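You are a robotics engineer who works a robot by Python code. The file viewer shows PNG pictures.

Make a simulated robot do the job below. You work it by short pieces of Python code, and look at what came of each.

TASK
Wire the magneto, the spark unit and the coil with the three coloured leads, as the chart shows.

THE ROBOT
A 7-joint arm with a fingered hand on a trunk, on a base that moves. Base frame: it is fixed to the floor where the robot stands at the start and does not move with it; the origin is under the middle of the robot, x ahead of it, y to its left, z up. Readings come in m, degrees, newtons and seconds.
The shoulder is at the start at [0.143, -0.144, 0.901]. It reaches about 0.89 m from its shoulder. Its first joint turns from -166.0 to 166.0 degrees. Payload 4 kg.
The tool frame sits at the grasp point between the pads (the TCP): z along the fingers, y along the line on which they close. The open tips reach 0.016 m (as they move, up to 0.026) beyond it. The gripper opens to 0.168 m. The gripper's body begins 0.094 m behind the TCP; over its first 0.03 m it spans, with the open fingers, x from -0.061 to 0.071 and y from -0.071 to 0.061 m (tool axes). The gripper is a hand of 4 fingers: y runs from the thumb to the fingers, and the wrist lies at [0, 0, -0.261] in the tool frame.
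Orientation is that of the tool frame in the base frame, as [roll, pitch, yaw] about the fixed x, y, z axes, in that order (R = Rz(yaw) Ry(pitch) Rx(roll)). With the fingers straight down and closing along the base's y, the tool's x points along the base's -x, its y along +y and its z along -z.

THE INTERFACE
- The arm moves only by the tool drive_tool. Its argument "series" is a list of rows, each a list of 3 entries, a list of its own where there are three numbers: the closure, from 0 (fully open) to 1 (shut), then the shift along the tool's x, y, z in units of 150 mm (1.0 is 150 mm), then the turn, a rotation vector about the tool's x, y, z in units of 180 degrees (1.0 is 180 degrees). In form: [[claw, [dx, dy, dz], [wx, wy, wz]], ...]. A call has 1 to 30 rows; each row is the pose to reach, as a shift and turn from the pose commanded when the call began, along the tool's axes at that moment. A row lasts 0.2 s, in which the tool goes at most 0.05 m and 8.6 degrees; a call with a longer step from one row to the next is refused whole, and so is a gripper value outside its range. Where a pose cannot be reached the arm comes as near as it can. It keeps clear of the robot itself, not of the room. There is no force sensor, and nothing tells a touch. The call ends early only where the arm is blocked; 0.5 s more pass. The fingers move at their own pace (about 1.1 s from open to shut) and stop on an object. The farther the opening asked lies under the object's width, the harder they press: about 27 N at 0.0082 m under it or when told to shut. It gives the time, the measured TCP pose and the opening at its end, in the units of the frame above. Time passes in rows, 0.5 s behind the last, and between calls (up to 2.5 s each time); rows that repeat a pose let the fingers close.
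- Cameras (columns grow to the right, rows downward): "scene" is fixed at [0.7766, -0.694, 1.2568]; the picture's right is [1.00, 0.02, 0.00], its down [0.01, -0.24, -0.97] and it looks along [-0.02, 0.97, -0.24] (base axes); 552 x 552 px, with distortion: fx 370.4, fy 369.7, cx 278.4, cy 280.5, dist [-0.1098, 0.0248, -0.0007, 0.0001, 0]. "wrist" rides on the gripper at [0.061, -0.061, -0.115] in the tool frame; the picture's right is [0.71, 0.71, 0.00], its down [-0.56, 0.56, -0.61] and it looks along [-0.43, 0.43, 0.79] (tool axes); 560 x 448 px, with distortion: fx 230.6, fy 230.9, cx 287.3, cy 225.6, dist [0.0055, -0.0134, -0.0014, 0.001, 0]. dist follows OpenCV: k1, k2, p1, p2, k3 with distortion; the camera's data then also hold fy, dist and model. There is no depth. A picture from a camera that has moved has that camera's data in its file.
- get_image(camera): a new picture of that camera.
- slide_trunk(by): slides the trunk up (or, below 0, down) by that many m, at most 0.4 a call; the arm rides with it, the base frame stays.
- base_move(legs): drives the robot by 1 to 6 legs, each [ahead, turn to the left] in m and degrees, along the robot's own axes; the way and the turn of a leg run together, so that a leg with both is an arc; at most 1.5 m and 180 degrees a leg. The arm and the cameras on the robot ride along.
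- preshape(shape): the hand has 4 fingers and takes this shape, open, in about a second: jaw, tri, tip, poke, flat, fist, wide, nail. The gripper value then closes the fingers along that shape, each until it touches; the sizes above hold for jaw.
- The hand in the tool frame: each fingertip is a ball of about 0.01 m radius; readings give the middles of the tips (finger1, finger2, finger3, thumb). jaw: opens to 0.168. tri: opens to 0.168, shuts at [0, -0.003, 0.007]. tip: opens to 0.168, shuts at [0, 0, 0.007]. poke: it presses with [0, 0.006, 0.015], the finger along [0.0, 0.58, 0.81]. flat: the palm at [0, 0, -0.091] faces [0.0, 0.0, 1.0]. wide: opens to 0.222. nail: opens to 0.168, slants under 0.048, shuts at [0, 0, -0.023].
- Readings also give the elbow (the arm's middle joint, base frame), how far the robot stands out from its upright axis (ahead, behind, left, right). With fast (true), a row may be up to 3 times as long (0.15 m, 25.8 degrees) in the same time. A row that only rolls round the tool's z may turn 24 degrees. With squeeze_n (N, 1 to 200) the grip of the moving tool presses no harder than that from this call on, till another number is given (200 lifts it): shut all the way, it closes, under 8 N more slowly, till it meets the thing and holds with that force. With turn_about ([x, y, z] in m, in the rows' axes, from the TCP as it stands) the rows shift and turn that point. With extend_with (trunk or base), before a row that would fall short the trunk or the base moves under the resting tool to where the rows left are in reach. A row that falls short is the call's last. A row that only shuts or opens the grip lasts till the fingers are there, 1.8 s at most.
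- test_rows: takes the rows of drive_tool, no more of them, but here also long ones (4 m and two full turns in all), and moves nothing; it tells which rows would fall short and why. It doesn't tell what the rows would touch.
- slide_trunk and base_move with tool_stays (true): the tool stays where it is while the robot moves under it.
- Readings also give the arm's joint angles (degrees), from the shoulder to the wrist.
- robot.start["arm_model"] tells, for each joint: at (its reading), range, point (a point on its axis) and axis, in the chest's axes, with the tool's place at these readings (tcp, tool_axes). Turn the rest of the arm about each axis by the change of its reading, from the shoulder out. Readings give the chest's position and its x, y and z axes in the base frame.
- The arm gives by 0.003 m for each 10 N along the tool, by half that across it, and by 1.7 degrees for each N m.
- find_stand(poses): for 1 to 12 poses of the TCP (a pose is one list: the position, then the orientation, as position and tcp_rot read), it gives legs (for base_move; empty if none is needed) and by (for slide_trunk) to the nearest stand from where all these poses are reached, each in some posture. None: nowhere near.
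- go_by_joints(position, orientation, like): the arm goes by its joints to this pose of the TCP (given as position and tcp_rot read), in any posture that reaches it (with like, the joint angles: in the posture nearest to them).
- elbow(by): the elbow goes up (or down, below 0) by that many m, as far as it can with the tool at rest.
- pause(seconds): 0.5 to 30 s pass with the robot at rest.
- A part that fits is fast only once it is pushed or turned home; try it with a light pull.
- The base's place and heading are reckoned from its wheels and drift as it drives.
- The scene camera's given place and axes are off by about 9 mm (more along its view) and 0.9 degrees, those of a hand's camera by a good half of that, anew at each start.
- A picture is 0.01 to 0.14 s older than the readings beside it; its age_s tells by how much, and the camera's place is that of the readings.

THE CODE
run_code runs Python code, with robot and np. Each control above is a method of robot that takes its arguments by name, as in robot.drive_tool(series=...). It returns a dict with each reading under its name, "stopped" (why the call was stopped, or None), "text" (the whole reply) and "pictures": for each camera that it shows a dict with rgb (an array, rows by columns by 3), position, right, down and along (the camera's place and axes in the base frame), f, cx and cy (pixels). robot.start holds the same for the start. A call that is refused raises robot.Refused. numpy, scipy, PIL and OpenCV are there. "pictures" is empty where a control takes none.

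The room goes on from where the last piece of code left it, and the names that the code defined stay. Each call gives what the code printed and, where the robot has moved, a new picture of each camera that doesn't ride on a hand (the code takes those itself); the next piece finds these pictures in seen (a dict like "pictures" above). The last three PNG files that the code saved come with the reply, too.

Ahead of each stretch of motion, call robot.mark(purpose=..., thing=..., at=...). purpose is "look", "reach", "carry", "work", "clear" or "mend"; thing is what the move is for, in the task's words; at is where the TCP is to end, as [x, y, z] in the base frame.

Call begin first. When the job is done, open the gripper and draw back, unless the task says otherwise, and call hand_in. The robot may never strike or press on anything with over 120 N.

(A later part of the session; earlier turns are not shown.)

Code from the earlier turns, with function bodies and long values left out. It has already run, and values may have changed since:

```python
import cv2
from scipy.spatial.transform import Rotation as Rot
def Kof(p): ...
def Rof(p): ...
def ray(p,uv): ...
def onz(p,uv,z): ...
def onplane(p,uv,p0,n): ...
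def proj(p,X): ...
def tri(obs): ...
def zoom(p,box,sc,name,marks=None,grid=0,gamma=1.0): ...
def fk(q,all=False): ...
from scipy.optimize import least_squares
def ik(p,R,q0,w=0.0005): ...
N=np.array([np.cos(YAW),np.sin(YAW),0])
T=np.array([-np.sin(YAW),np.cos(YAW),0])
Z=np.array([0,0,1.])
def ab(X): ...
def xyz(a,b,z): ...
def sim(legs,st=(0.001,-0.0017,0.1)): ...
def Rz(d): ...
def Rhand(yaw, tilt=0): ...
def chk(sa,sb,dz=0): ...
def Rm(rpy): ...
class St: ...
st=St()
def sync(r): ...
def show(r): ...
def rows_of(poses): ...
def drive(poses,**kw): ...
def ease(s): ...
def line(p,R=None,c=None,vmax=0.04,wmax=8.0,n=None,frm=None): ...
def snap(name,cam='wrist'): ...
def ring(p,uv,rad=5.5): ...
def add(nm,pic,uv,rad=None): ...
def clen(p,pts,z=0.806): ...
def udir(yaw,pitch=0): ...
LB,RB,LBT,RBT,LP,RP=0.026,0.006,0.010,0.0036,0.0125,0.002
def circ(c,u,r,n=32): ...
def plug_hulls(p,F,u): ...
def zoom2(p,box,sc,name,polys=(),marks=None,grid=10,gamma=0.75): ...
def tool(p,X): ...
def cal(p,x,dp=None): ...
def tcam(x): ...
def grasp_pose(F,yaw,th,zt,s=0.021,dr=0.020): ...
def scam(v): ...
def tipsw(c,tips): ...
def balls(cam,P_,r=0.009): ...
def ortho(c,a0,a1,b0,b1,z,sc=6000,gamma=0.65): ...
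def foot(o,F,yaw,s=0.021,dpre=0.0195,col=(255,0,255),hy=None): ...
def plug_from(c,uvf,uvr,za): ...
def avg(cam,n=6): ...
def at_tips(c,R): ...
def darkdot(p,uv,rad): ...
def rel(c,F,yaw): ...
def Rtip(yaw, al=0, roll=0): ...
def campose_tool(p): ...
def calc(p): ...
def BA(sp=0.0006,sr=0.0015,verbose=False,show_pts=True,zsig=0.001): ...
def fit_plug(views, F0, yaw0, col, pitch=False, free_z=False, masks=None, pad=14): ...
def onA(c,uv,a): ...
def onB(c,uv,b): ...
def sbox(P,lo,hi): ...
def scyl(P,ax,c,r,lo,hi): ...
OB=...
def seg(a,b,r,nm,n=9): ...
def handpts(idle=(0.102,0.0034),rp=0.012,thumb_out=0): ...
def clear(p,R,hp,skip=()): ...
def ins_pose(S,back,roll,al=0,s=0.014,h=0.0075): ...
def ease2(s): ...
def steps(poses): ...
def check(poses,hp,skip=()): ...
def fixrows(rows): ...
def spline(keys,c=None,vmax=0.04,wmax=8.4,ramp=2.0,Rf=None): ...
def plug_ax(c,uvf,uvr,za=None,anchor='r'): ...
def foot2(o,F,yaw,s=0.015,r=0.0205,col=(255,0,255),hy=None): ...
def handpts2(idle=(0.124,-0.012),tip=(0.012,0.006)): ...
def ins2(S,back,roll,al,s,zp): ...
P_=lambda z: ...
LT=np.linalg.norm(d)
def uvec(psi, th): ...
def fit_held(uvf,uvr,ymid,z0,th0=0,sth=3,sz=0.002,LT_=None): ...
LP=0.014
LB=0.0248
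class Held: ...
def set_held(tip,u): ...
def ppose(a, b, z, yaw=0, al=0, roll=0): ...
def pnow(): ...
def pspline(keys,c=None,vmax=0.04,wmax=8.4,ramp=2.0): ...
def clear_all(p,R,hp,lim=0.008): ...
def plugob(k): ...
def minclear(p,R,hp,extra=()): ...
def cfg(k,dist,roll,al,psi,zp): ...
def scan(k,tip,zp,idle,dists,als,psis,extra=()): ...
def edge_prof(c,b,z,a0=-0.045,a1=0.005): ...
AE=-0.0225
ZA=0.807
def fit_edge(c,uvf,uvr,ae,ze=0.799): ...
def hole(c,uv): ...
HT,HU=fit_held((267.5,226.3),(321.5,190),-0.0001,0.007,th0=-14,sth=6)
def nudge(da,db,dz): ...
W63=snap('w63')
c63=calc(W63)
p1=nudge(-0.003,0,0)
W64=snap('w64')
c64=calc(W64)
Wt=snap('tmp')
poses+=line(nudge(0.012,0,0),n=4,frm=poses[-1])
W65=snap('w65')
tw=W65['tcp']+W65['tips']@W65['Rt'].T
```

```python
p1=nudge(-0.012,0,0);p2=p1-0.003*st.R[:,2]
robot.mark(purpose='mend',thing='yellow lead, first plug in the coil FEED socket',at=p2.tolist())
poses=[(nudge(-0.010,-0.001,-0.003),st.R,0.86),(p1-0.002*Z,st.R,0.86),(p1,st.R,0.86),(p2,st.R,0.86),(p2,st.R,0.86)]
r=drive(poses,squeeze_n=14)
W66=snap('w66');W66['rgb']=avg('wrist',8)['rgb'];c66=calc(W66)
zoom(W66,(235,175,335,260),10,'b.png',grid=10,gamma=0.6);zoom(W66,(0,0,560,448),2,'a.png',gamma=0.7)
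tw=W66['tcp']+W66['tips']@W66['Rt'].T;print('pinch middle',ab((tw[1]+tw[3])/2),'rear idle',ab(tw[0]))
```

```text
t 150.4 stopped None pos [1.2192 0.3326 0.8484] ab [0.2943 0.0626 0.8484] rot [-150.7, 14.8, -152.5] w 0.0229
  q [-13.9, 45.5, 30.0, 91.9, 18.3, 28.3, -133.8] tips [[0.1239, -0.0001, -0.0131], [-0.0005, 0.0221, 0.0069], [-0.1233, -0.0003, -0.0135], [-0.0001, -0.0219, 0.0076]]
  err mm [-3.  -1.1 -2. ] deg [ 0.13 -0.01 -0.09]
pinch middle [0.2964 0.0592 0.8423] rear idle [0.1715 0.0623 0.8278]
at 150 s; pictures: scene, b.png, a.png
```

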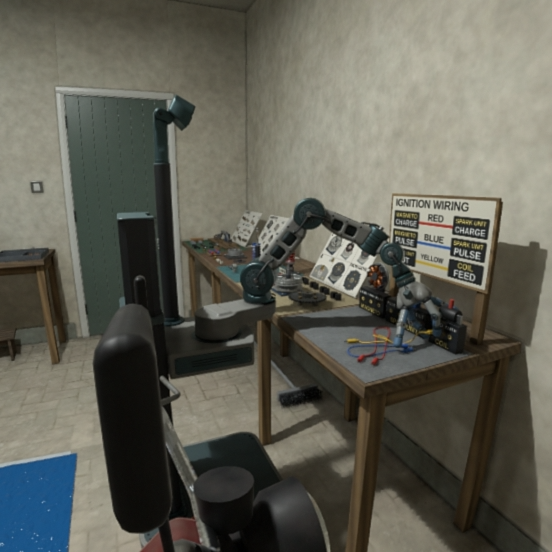

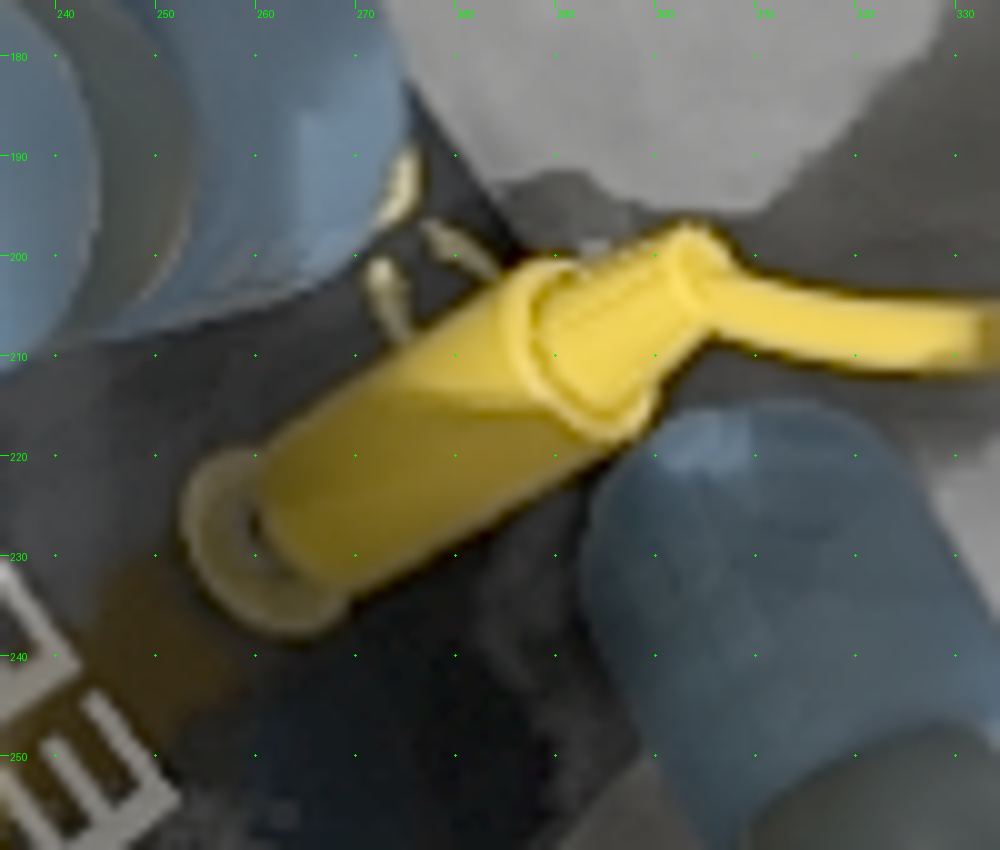

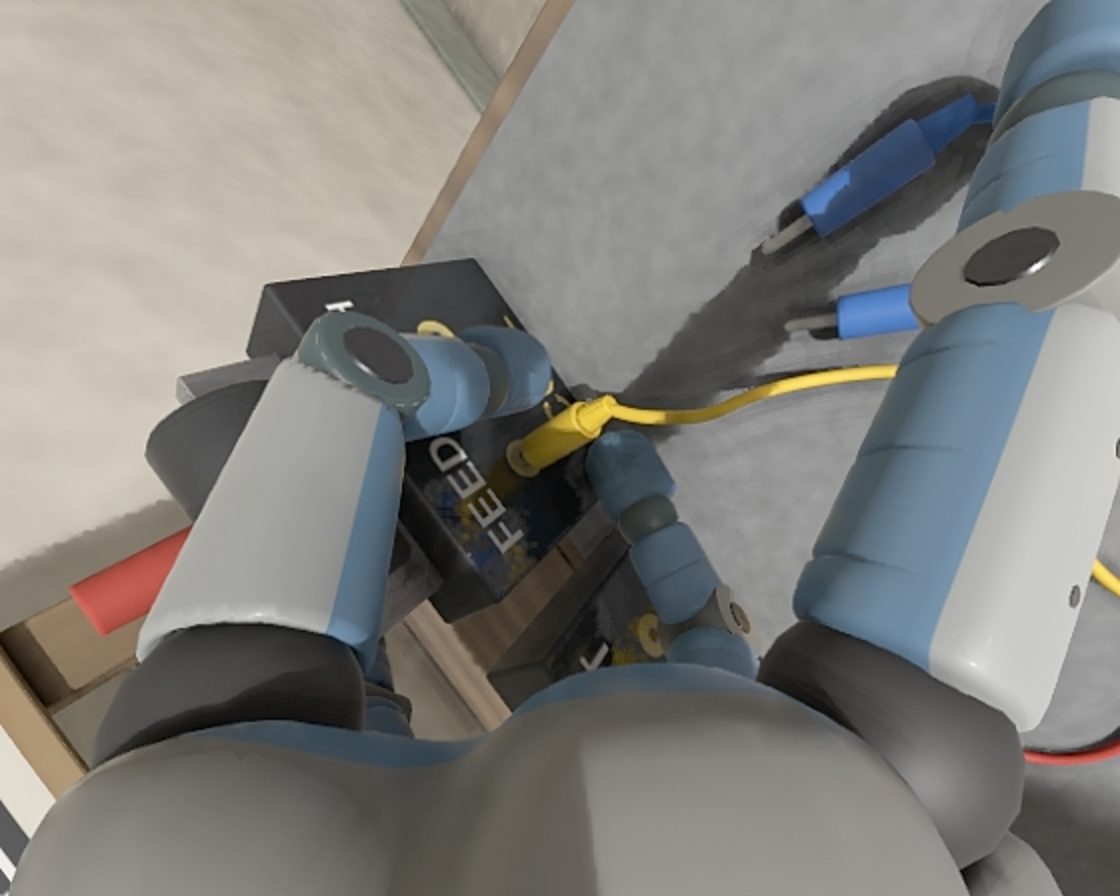

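```python
def fit_in(c,uvh,uvr,sil=(),sig=4,d0=0.008):
    H=hole(c,uvh)[0]
    def U(v):
        y,t=np.radians(v[1:3]);return np.cos(t)*(np.cos(y)*N+np.sin(y)*T)+np.sin(t)*Z
    def f(v):
        u=U(v);tip=H+v[0]*u;q=proj(c,np.r_[circ(tip-LP*u,u,RB*0.97,48),circ(tip-(LP+LB)*u,u,RB*0.97,48)]).astype(np.float32);hl=cv2.convexHull(q)
        return np.r_[(proj(c,tip-LT*u)[0]-uvr)/0.6,[cv2.pointPolygonTest(hl,(float(p[0]),float(p[1])),True)/0.4 for p in sil],v[1:3]/sig]
    s=least_squares(f,[d0,0,0],x_scale=[.001,1,1],diff_step=None,jac=lambda v:np.array([(f(v+h)-f(v-h))/(2*h.sum()) for h in np.diag([2e-4,.3,.3])]).T);v=s.x;u=U(v)
    print('hole',ab(H),'depth %.1f yaw %.1f pitch %.1f'%(v[0]*1000,v[1],v[2]),'res',np.round(s.fun,1));return H+v[0]*u,u
tp,u=fit_in(c66,(262.2,228.5),(303.8,202),[(260.2,225),(262.5,230.5),(267,234.2),(263,217.8),(275,209),(285,225.5),(296,218.6),(289,200.3)])
zoom2(W66,(235,175,335,260),10,'a.png',polys=plug_hulls(c66,tp-LP*u,u))
X=tp-(LP+0.017)*u;print(ab(X),np.round((X-c66['t'])@c66['Rtc']*1000,1))
for nm,c_,h_,b_ in (('64',c64,(263.8,229.5),(308.3,198.5)),):
    t2,u2=fit_in(c_,h_,b_,[(263.5,222),(266,228.5),(272,233.3),(285,226),(279,207.5),(300,215)]);X=t2-(LP+0.015)*u2;print(nm,ab(X),np.round((X-c_['t'])@c_['Rtc']*1000,1))
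```

```text
hole [0.3199 0.0598 0.845 ] depth 9.1 yaw -3.3 pitch 1.6 res [ 0.2 -0.1  0.8 -0.4 -1.9  0.4 -0.9 -1.3 -0.5 -1.5 -0.8  0.4]
[0.298  0.061  0.8443] [-1.8  1.1  5.9]
hole [0.3199 0.0597 0.8463] depth 6.5 yaw -0.9 pitch 1.1 res [-0.1 -0.9  0.6  0.7 -1.2 -0.3  0.9  1.9 -0.2  0.3]
64 [0.2974 0.06   0.8458] [0.5 0.4 3.6]
at 150 s; pictures: a.png
```

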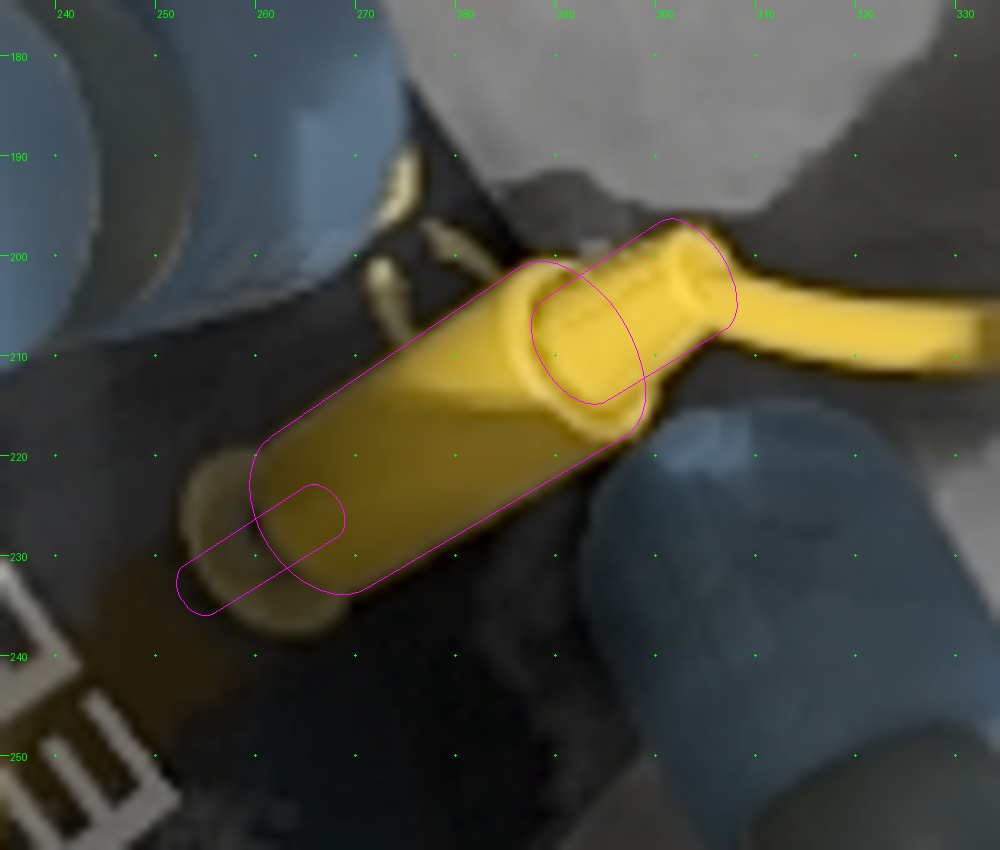

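```python
p2=st.p-0.004*st.R[:,2]+0.0008*st.R[:,1]+0.001*N
robot.mark(purpose='work',thing='yellow lead, first plug home into the coil FEED socket',at=(p2+0.008*N).tolist())
r=drive([(p2,st.R,0.86),(p2,st.R,0.86),(p2,st.R,1.0),(p2,st.R,1.0)],squeeze_n=14)
W67=snap('w67');c67=calc(W67)
zoom(W67,(235,175,335,260),10,'b.png',grid=10,gamma=0.6)
tw=W67['tcp']+W67['tips']@W67['Rt'].T;print('pinch middle',ab((tw[1]+tw[3])/2),'rear idle',ab(tw[0]))
```

```text
t 152.6 stopped None pos [1.2185 0.3359 0.8528] ab [0.2951 0.0659 0.8528] rot [-150.7, 14.8, -152.5] w 0.0083
  q [-14.1, 45.3, 29.5, 91.9, 18.6, 28.8, -133.8] tips [[0.1086, 0.0002, -0.0011], [0.0004, 0.013, 0.006], [-0.1117, 0.0001, -0.0035], [0.0003, -0.0119, 0.0053]]
  err mm [-2.6 -0.2 -0.6] deg [ 0.13 -0.01 -0.09]
pinch middle [0.2962 0.0637 0.8477] rear idle [0.19   0.0609 0.8259]
at 153 s; pictures: scene, b.png
```

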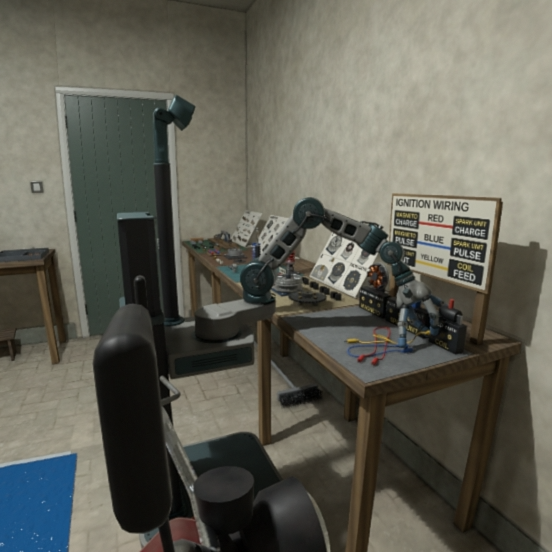

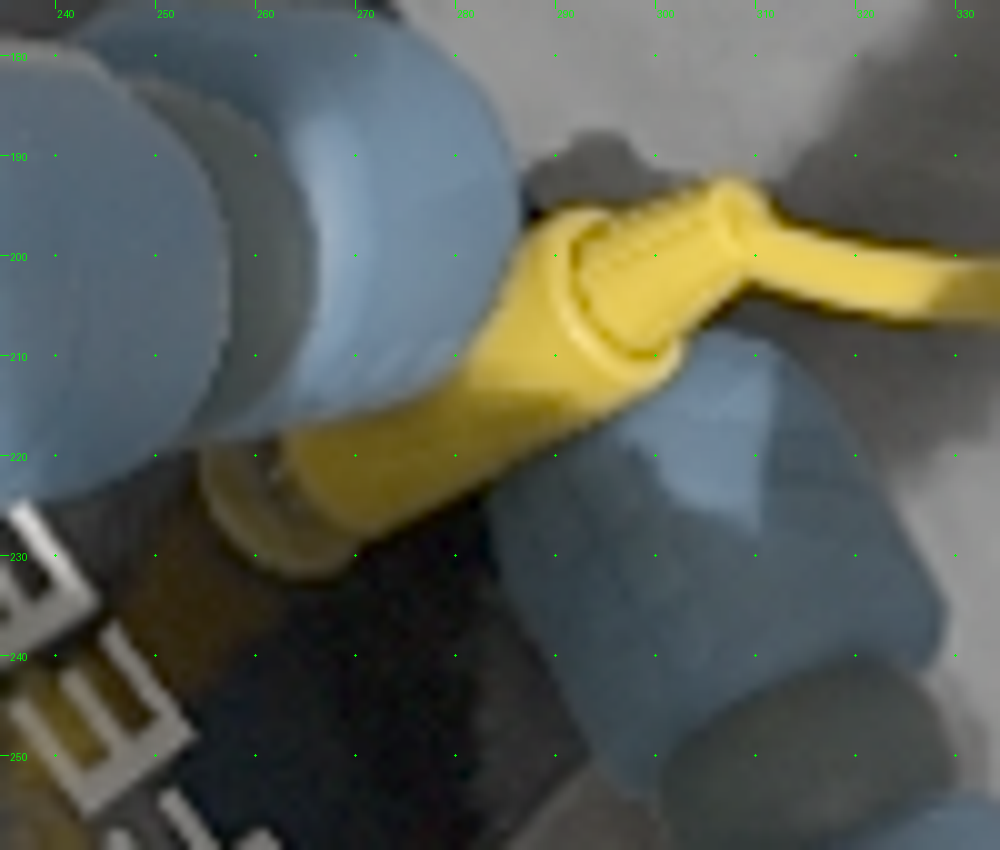

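```python
p3=st.p+0.0095*N-0.0015*st.R[:,1]+0.0005*st.R[:,2]
r=drive(line(p3,n=4))
W68=snap('w68');W68['rgb']=avg('wrist',6)['rgb'];c68=calc(W68)
zoom(W68,(235,175,335,260),10,'b.png',grid=10,gamma=0.6)
tw=W68['tcp']+W68['tips']@W68['Rt'].T;print('pinch middle',ab((tw[1]+tw[3])/2),'rear idle',ab(tw[0]))
```

```text
t 153.6 stopped None pos [1.2227 0.3339 0.8524] ab [0.2981 0.0623 0.8524] rot [-151.0, 14.2, -153.0] w 0.0084
  q [-13.5, 44.1, 30.6, 90.0, 19.4, 30.2, -133.9] tips [[0.0972, 0.0001, 0.0047], [0.0004, 0.013, 0.006], [-0.0989, 0.0003, 0.0056], [0.0003, -0.0119, 0.0053]]
  err mm [-7.7 -4.7 -1.3] deg [ 0.11  0.66 -0.51]
pinch middle [0.2991 0.0601 0.8473] rear idle [0.2051 0.0559 0.8245]
at 154 s; pictures: scene, b.png
```

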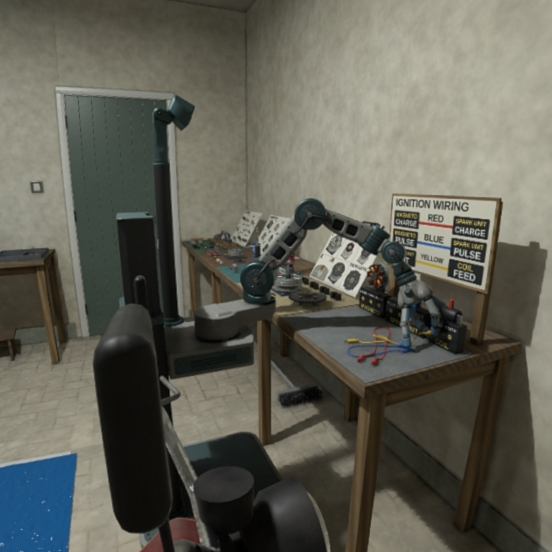

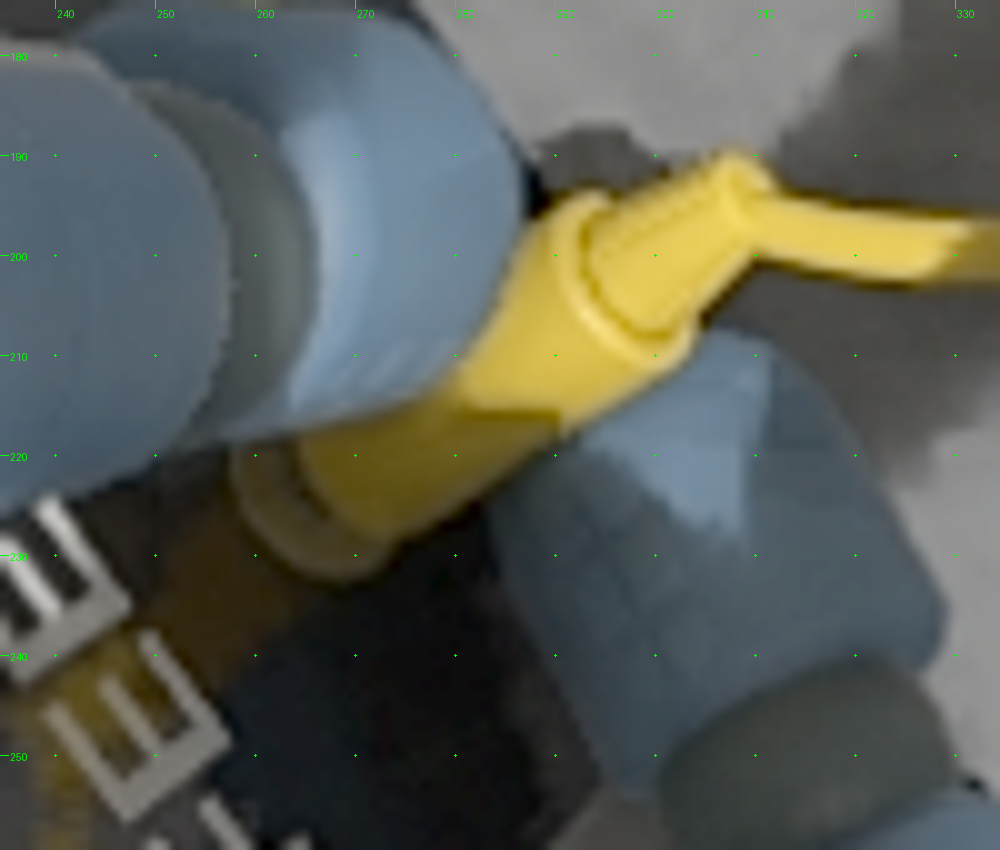

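```python
tp,u=fit_in(c68,(267,222.7),(308.3,195),[(264.2,219),(266.5,224.5),(272.5,228.8),(280,225),(302,210.5),(293,193.7)])
zoom2(W68,(235,175,335,260),10,'a.png',polys=plug_hulls(c68,tp-LP*u,u))
tp2,u2=fit_in(c67,(264,222.6),(308.3,197.5),[(262.5,219),(265,224.5),(270.5,228.8),(280,225),(300.5,212.3),(292,195.3)])
print(clear_all(W68['tcp'],W68['Rt'],handpts2(idle=(0.098,0.005),tip=(0.0125,0.006)),0.012))
S68=avg('scene',10);zoom(S68,(380,280,480,370),10,'b.png',gamma=0.65)
```

```text
hole [0.3199 0.0585 0.8445] depth 10.1 yaw -2.7 pitch 2.6 res [ 0.1 -0.6  0.5 -0.4 -1.8 -1.1 -0.3 -1.8 -0.7  0.6]
hole [0.3199 0.0603 0.8439] depth 9.3 yaw -6.0 pitch 4.9 res [-0.3 -0.2  0.3 -0.2 -2.4 -3.3  0.2 -2.  -1.5  1.2]
{'coil/idleF': 11.2, 'coil/pinch2': 9.0, 'cyl/idleF': 11.1, 'brk/idleF': 5.9}
at 154 s; pictures: a.png, b.png
```

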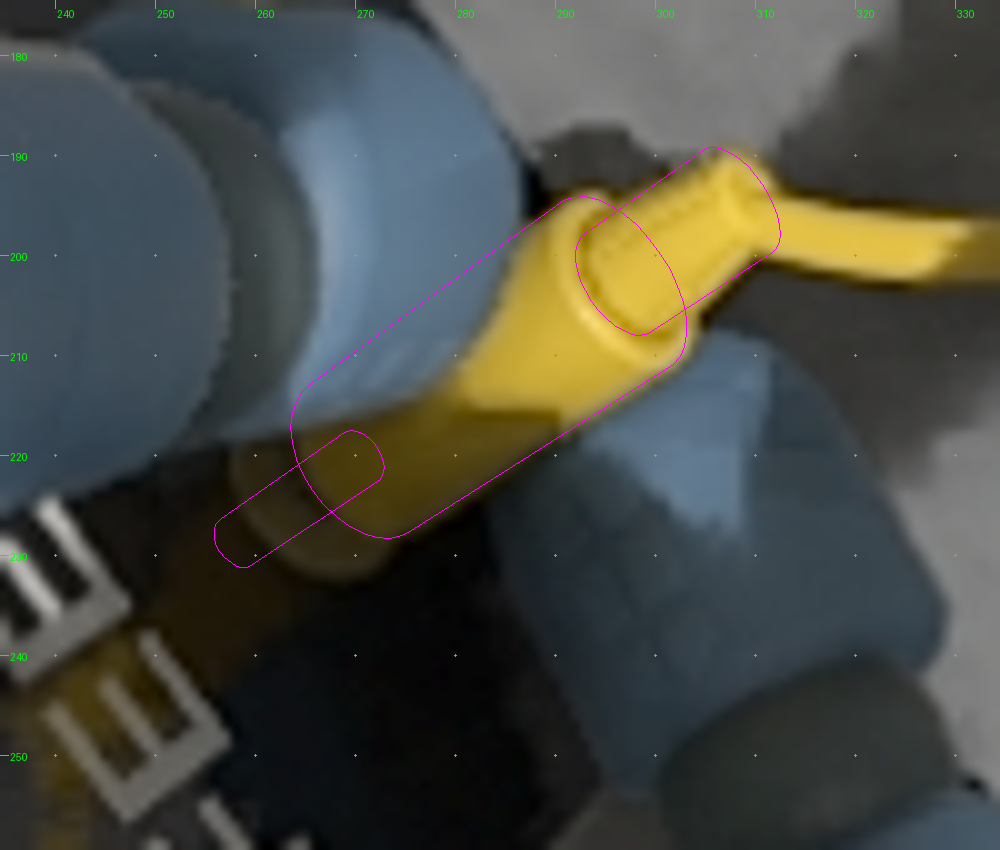

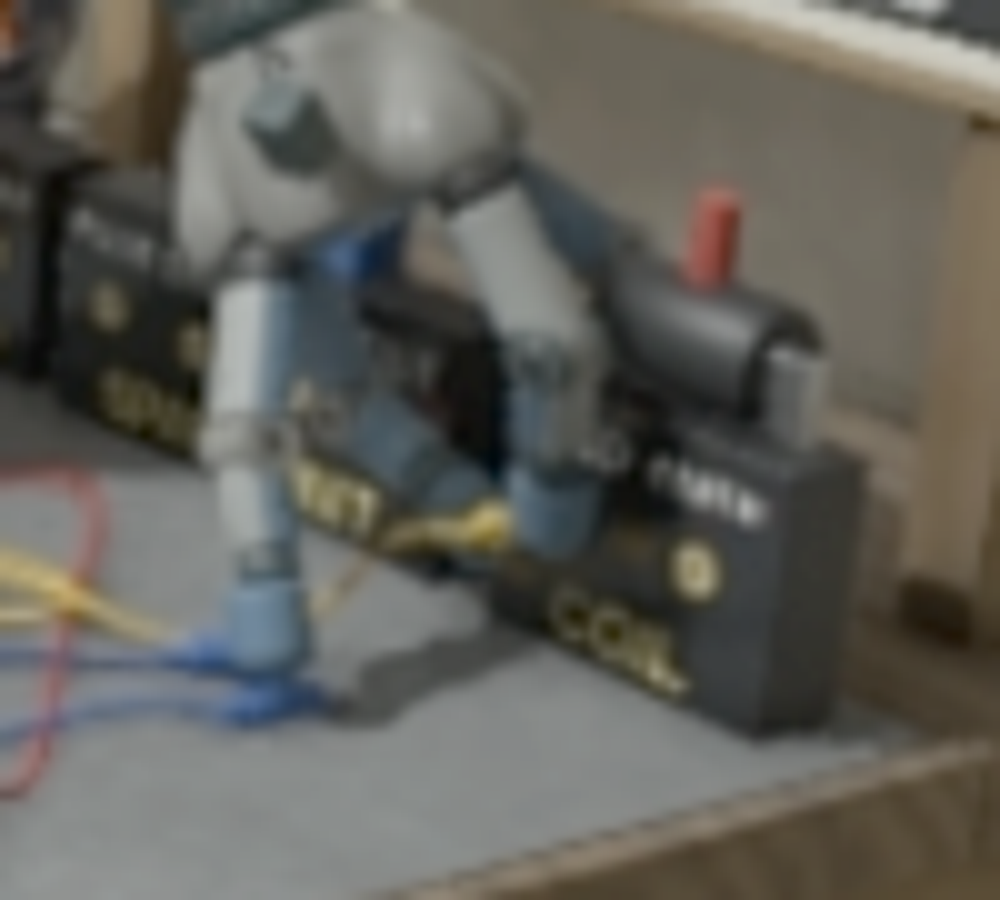

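```python
p3=nudge(0.006,-0.0005,0.001)
r=drive(line(p3,n=3)+[(p3,st.R,1.0)],squeeze_n=20)
W69=snap('w69');W69['rgb']=avg('wrist',6)['rgb'];c69=calc(W69)
zoom(W69,(235,175,335,260),10,'b.png',grid=10,gamma=0.6)
tw=W69['tcp']+W69['tips']@W69['Rt'].T;print('pinch middle',ab((tw[1]+tw[3])/2),'rear idle',ab(tw[0]))
```

```text
t 154.6 stopped None pos [1.2278 0.3362 0.853 ] ab [0.3037 0.0623 0.853 ] rot [-151.1, 14.0, -153.0] w 0.0085
  q [-12.9, 43.1, 31.6, 88.4, 20.0, 31.1, -133.9] tips [[0.0972, 0.0001, 0.0047], [0.0004, 0.013, 0.006], [-0.0971, -0.0002, 0.0045], [0.0003, -0.0119, 0.0053]]
  err mm [-8.3 -4.4 -1.7] deg [ 0.11  0.88 -0.49]
pinch middle [0.3047 0.0601 0.8479] rear idle [0.2106 0.0559 0.8254]
at 155 s; pictures: scene, b.png
```

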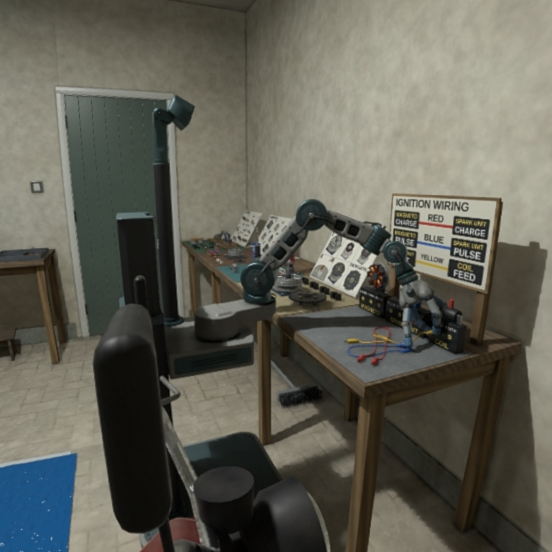

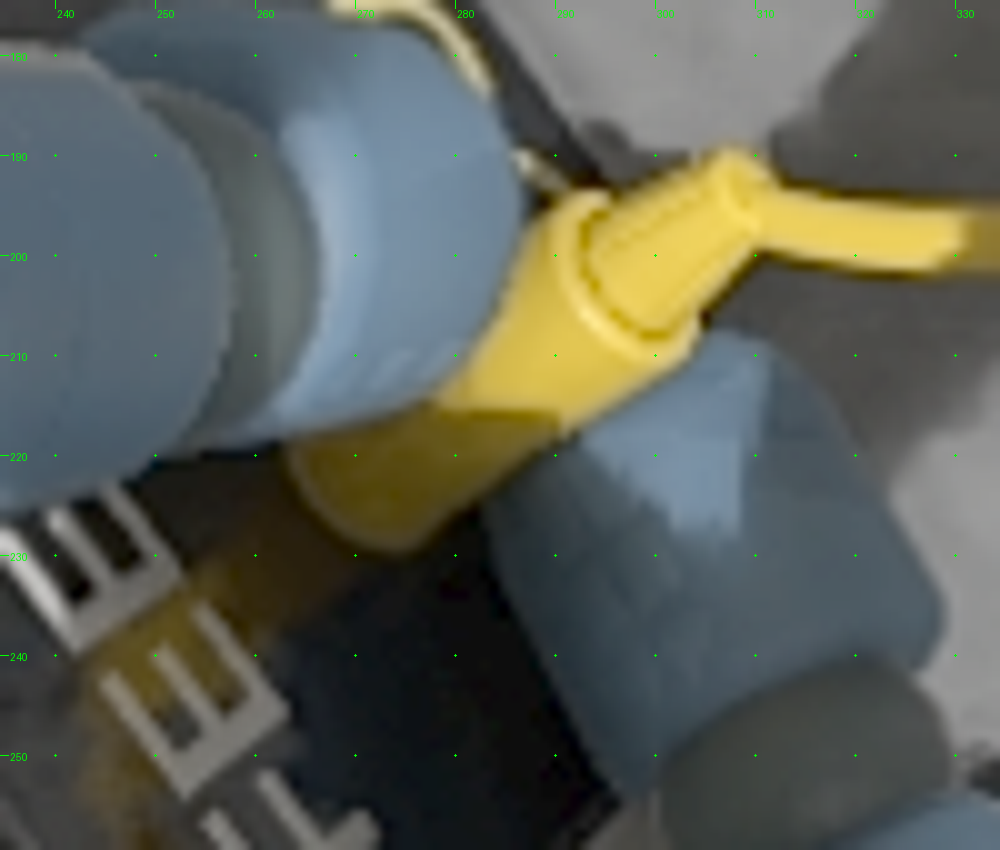

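```python
p3=nudge(0.0035,0,0)
r=drive(line(p3,n=2))
W70=snap('w70');W70['rgb']=avg('wrist',6)['rgb'];c70=calc(W70)
zoom(W70,(235,175,335,260),10,'b.png',grid=10,gamma=0.6)
tw=W70['tcp']+W70['tips']@W70['Rt'].T;print('pinch middle',ab((tw[1]+tw[3])/2),'rear idle',ab(tw[0]))
```

```text
t 155.3 stopped None pos [1.2284 0.3367 0.8519] ab [0.3044 0.0625 0.8519] rot [-151.2, 13.9, -153.3] w 0.0087
  q [-12.7, 42.7, 31.9, 87.8, 20.3, 31.6, -134.0] tips [[0.0972, 0.0001, 0.0047], [0.0004, 0.013, 0.006], [-0.0971, -0.0002, 0.0045], [0.0003, -0.0119, 0.0053]]
  err mm [-10.9  -5.4  -2.8] deg [ 0.15  1.02 -0.76]
pinch middle [0.3054 0.0603 0.8468] rear idle [0.2112 0.0566 0.8245]
at 155 s; pictures: scene, b.png
```

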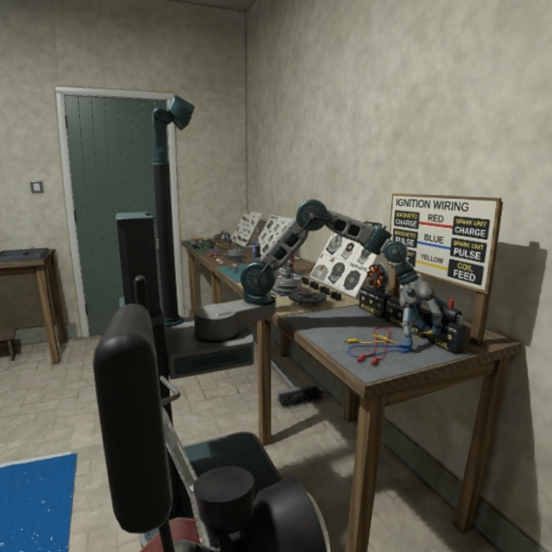

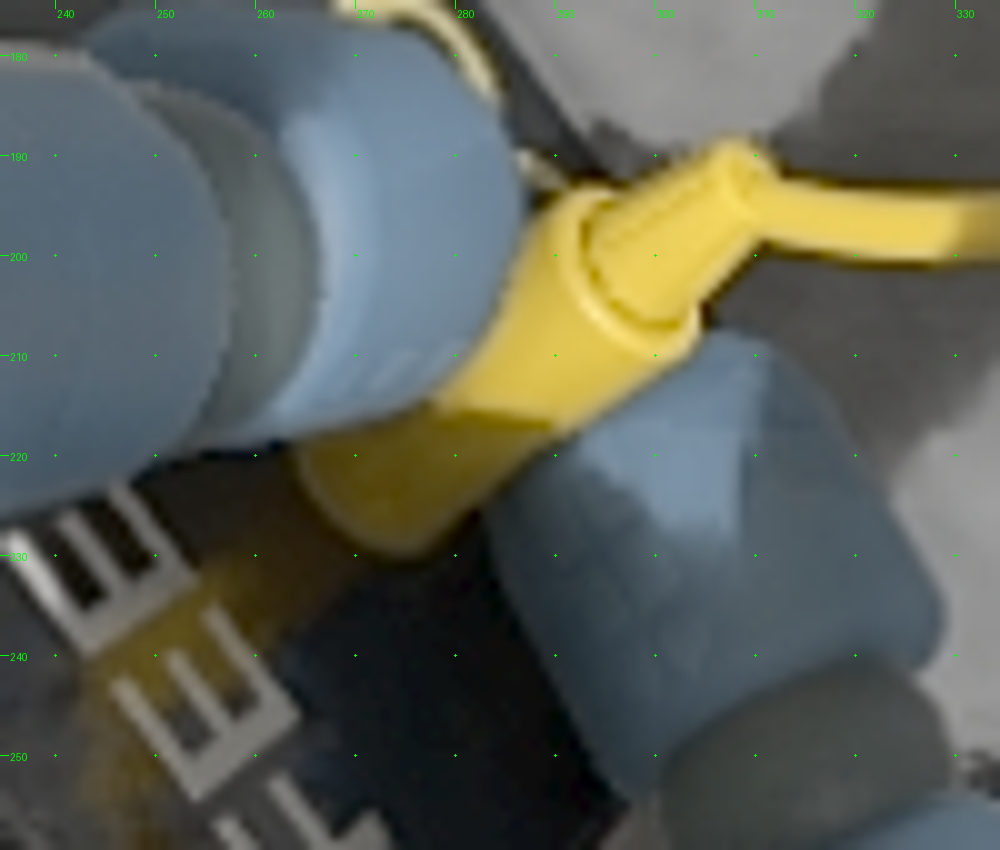

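```python
robot.mark(purpose='work',thing='yellow lead, light pull at the coil FEED socket',at=nudge(-0.0155,0,0).tolist())
r=drive(line(nudge(-0.0155,0,0),n=4))
W71=snap('w71');W71['rgb']=avg('wrist',6)['rgb'];c71=calc(W71)
zoom(W71,(235,175,335,260),10,'b.png',grid=10,gamma=0.6)
tw=W71['tcp']+W71['tips']@W71['Rt'].T;print('pinch middle',ab((tw[1]+tw[3])/2),'cmd',ab(st.p))
```

```text
t 156.4 stopped None pos [1.2258 0.337  0.8544] ab [0.3022 0.0639 0.8544] rot [-150.7, 14.6, -152.2] w 0.0087
  q [-13.2, 44.1, 30.1, 90.5, 18.7, 29.4, -134.0] tips [[0.0972, 0.0001, 0.0047], [0.0004, 0.013, 0.006], [-0.0971, -0.0002, 0.0045], [0.0003, -0.0119, 0.0053]]
  err mm [ 0.6  1.3 -0.3] deg [0.04 0.17 0.21]
pinch middle [0.3033 0.0617 0.8493] cmd [0.3011 0.0629 0.8547]
at 156 s; pictures: scene, b.png
```

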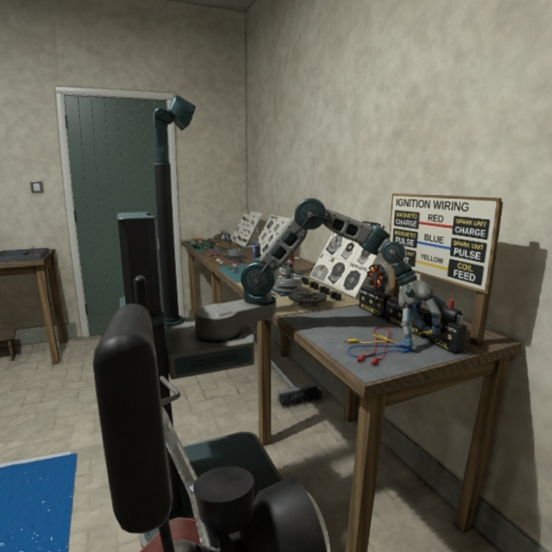

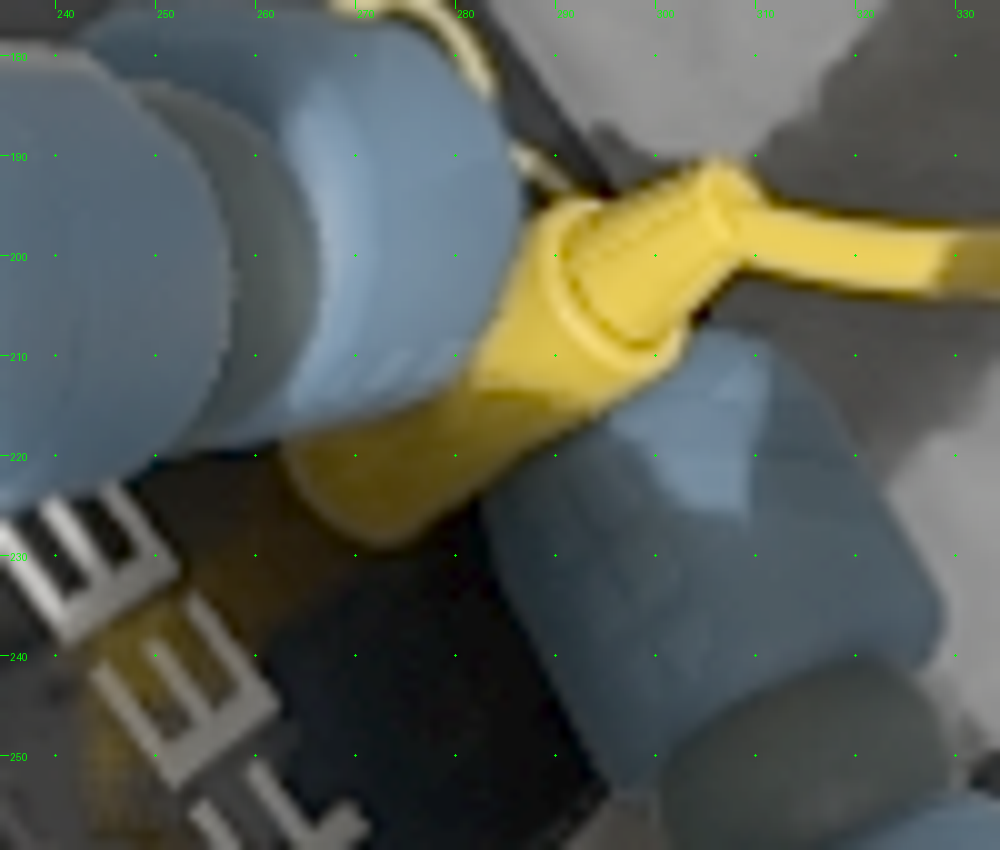

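```python
k0=pnow();print(np.round(k0,4))
set_held((-0.03,0,0.0095),(-1,0,0));k0=pnow();print(np.round(k0,4))
HPo=handpts2(tip=(0.0215,0.006));OB['c1p']=plugob('c1')
path=[(st.p.copy(),st.R,0.85)]
path+=pspline([(0,*k0,0.85),(0.1,0.296,0.078,0.870,-4,12,-26,0.85),(0.2,0.272,0.105,0.892,-8,9,-17,0.85),(0.35,0.21,0.11,0.895,-25,4,-7,0.85),(0.7,0.11,0.06,0.868,-105,0,0,0.87),(1,0.072,0.037,0.842,-145,0,0,0.885)],vmax=0.035,wmax=8.4,ramp=2.5)
steps(path);print(len(path));check(path[2:],HPo);check(path[2:],handpts2(idle=(0.098,0.005),tip=(0.018,0.006)))
t=robot.test_rows(series=fixrows(rows_of(path)));print(t['text'][:300])
robot.mark(purpose='clear',thing='yellow lead at the coil FEED socket',at=path[6][0].tolist())
r=drive(path[:1])
robot.mark(purpose='reach',thing='red lead, first plug',at=xyz(0.072,0.037,0.8195).tolist())
r=drive(path[1:],squeeze_n=12)
W72=snap('w72');W72['rgb']=avg('wrist',6)['rgb'];c72=calc(W72)
zoom(W72,(0,0,560,448),2,'a.png',gamma=0.7)
ortho(c72,-0.04,0.12,-0.06,0.10,ZA,sc=6500)[0].save('b.png')
```

```text
[  0.3024   0.0609   0.8499  -0.       0.     -29.    ]
[  0.3034   0.0584   0.8467   3.2171  14.7347 -28.5   ]
max step 0.027 8.1
24
clearance (np.float64(-0.0067), 'cyl', 'idleF', 5)
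clearance (np.float64(-0.0037), 'brk', 'idleF', 4)
every row is in reach
fingertips at the last pose, as now bent (base frame): [[1.075, 0.301, 0.846], [1.036, 0.211, 0.845], [0.976, 0.134, 0.847], [1.015, 0.224, 0.846]]
t 157.7 stopped None pos [1.224  0.3351 0.8545] ab [0.2998 0.0629 0.8545] rot [-150.6, 14.7, -152.4] w 0.0257
  q [-13.3, 44.3, 29.9, 90.8, 18.8, 29.5, -133.9] tips [[0.1217, -0.0001, -0.0117], [0.0002, 0.0221, 0.0063], [-0.1227, 0.0001, -0.0111], [-0.0003, -0.0217, 0.0065]]
  err mm [-1.2 -0.6 -0.2] deg [-0.    0.04 -0.01]
t 162.8 stopped None pos [1.0236 0.219  0.8498] ab [0.0693 0.0399 0.8498] rot [-180.0, -0.1, 59.3] w 0.0205
  q [-11.2, 75.4, 26.0, 89.0, 0.0, 65.0, -9.2] tips [[0.124, 0.0, -0.0126], [-0.0002, 0.0185, 0.0064], [-0.1235, 0.0001, -0.0133], [0.0002, -0.0195, 0.0057]]
  err mm [-3.7  1.6 -1.7] deg [ 0.09 -0.05 -0.1 ]
at 163 s; pictures: scene, a.png, b.png
```

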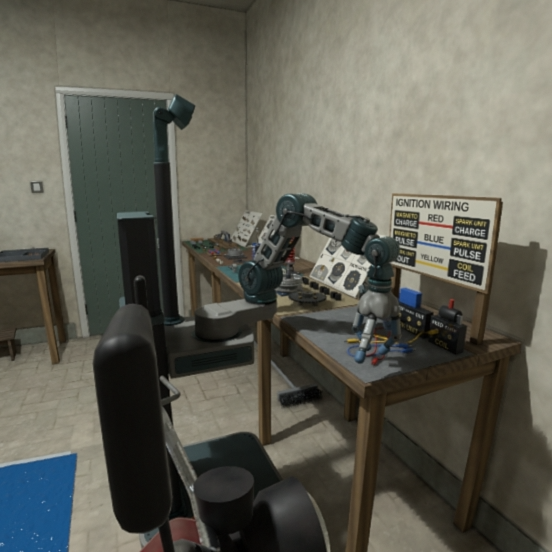

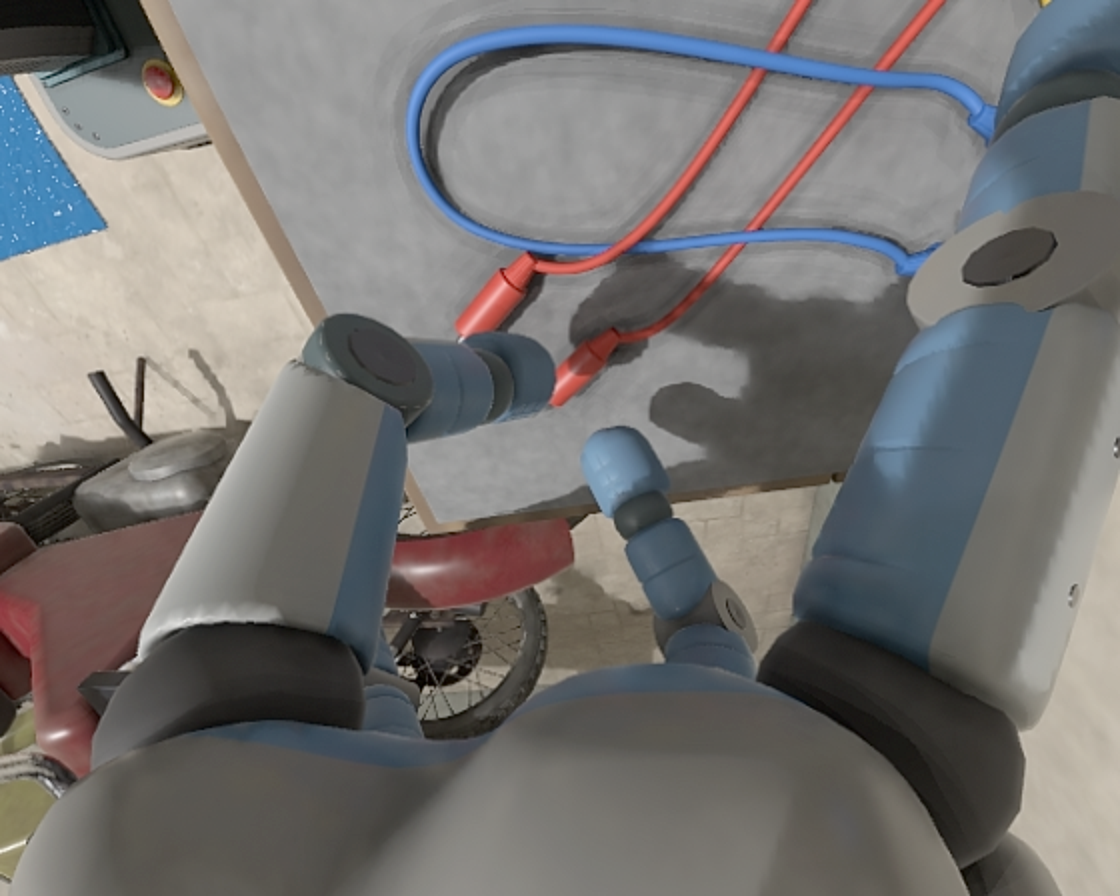

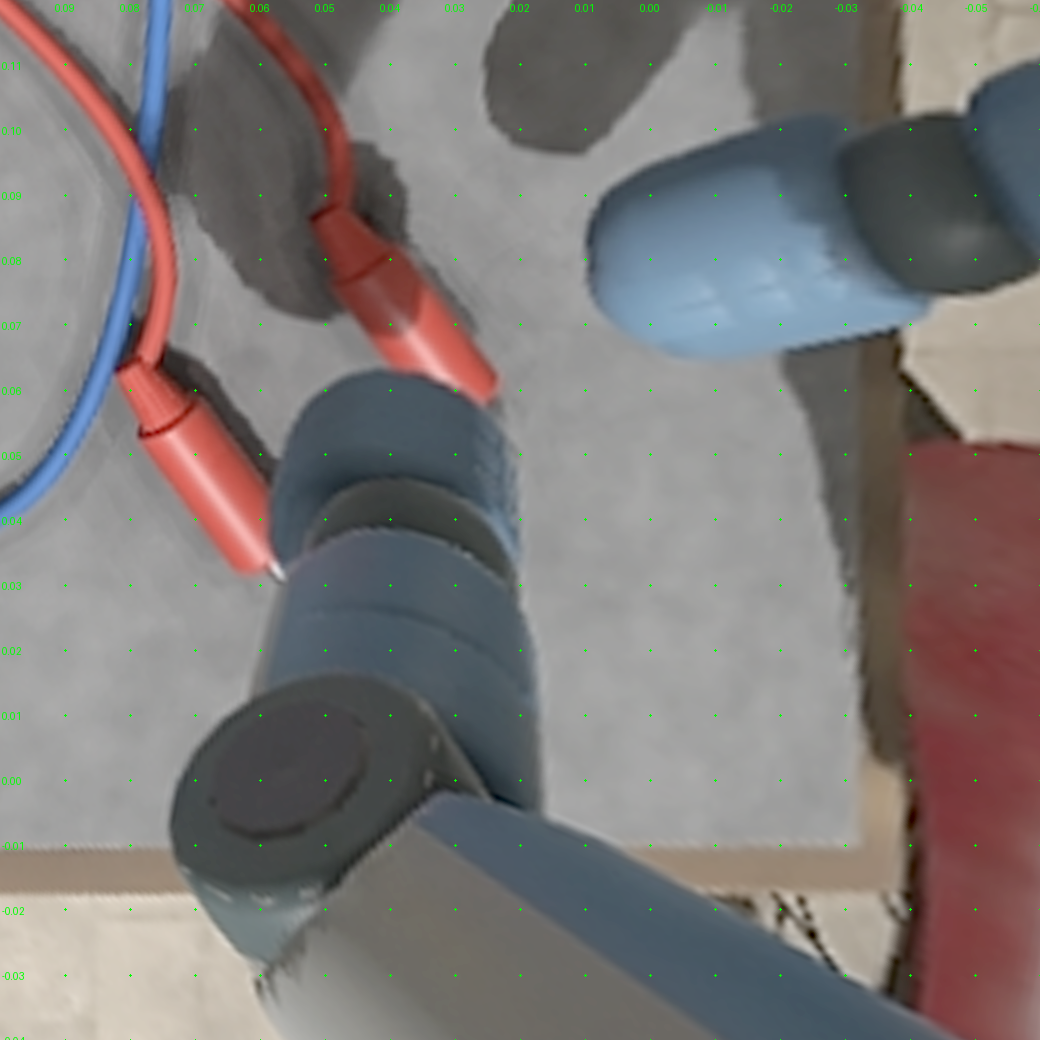

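```python
S72=avg('scene',10);zoom(S72,(380,280,480,370),10,'b.png',gamma=0.65)
def check(poses,hp,skip=(),need=None):
    P=[(st.p,st.R)]+[p[:2] for p in poses];best=(9,)
    for i in range(len(poses)):
        rv=Rot.from_matrix(P[i+1][1]@P[i][1].T).as_rotvec()
        for t in (0.25,.5,.75,1):
            c_=clear(P[i][0]+t*(P[i+1][0]-P[i][0]),Rot.from_rotvec(rv*t).as_matrix()@P[i][1],hp,skip)
            if c_[0]<best[0]: best=c_+(i,)
    print('clearance',best)
    if need is not None: assert best[0]>=need,'too close'
    return best[0]
OB['table']=lambda P:sbox(P,(AE,-0.048,0.7),(0.6,2,0.801))
Fr2=xyz(0.0595,0.0285,ZA);yr2=-143.4
A=ab(Fr2-0.0138*udir(yr2))+np.array([0.0022,-0.0022,0]);print(A)
r=drive(line(xyz(A[0],A[1],0.8195),Rtip(-143),n=4))
W73=snap('w73');c73=calc(W73);zoom(W73,(240,165,340,250),10,'a.png',gamma=0.8,grid=10)
```

```text
[0.0728 0.0345 0.807 ]
t 164.0 stopped None pos [1.0259 0.2154 0.82  ] ab [0.0699 0.0357 0.82  ] rot [-179.8, -0.1, 61.2] w 0.0205
  q [-11.0, 75.4, 29.3, 90.5, -0.1, 60.4, -11.2] tips [[0.124, 0.0, -0.0126], [-0.0002, 0.0185, 0.0064], [-0.1235, 0.0001, -0.0133], [0.0002, -0.0195, 0.0057]]
  err mm [-3.1 -0.1  0.5] deg [ 0.18  0.13 -0.2 ]
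at 164 s; pictures: scene, b.png, a.png
```

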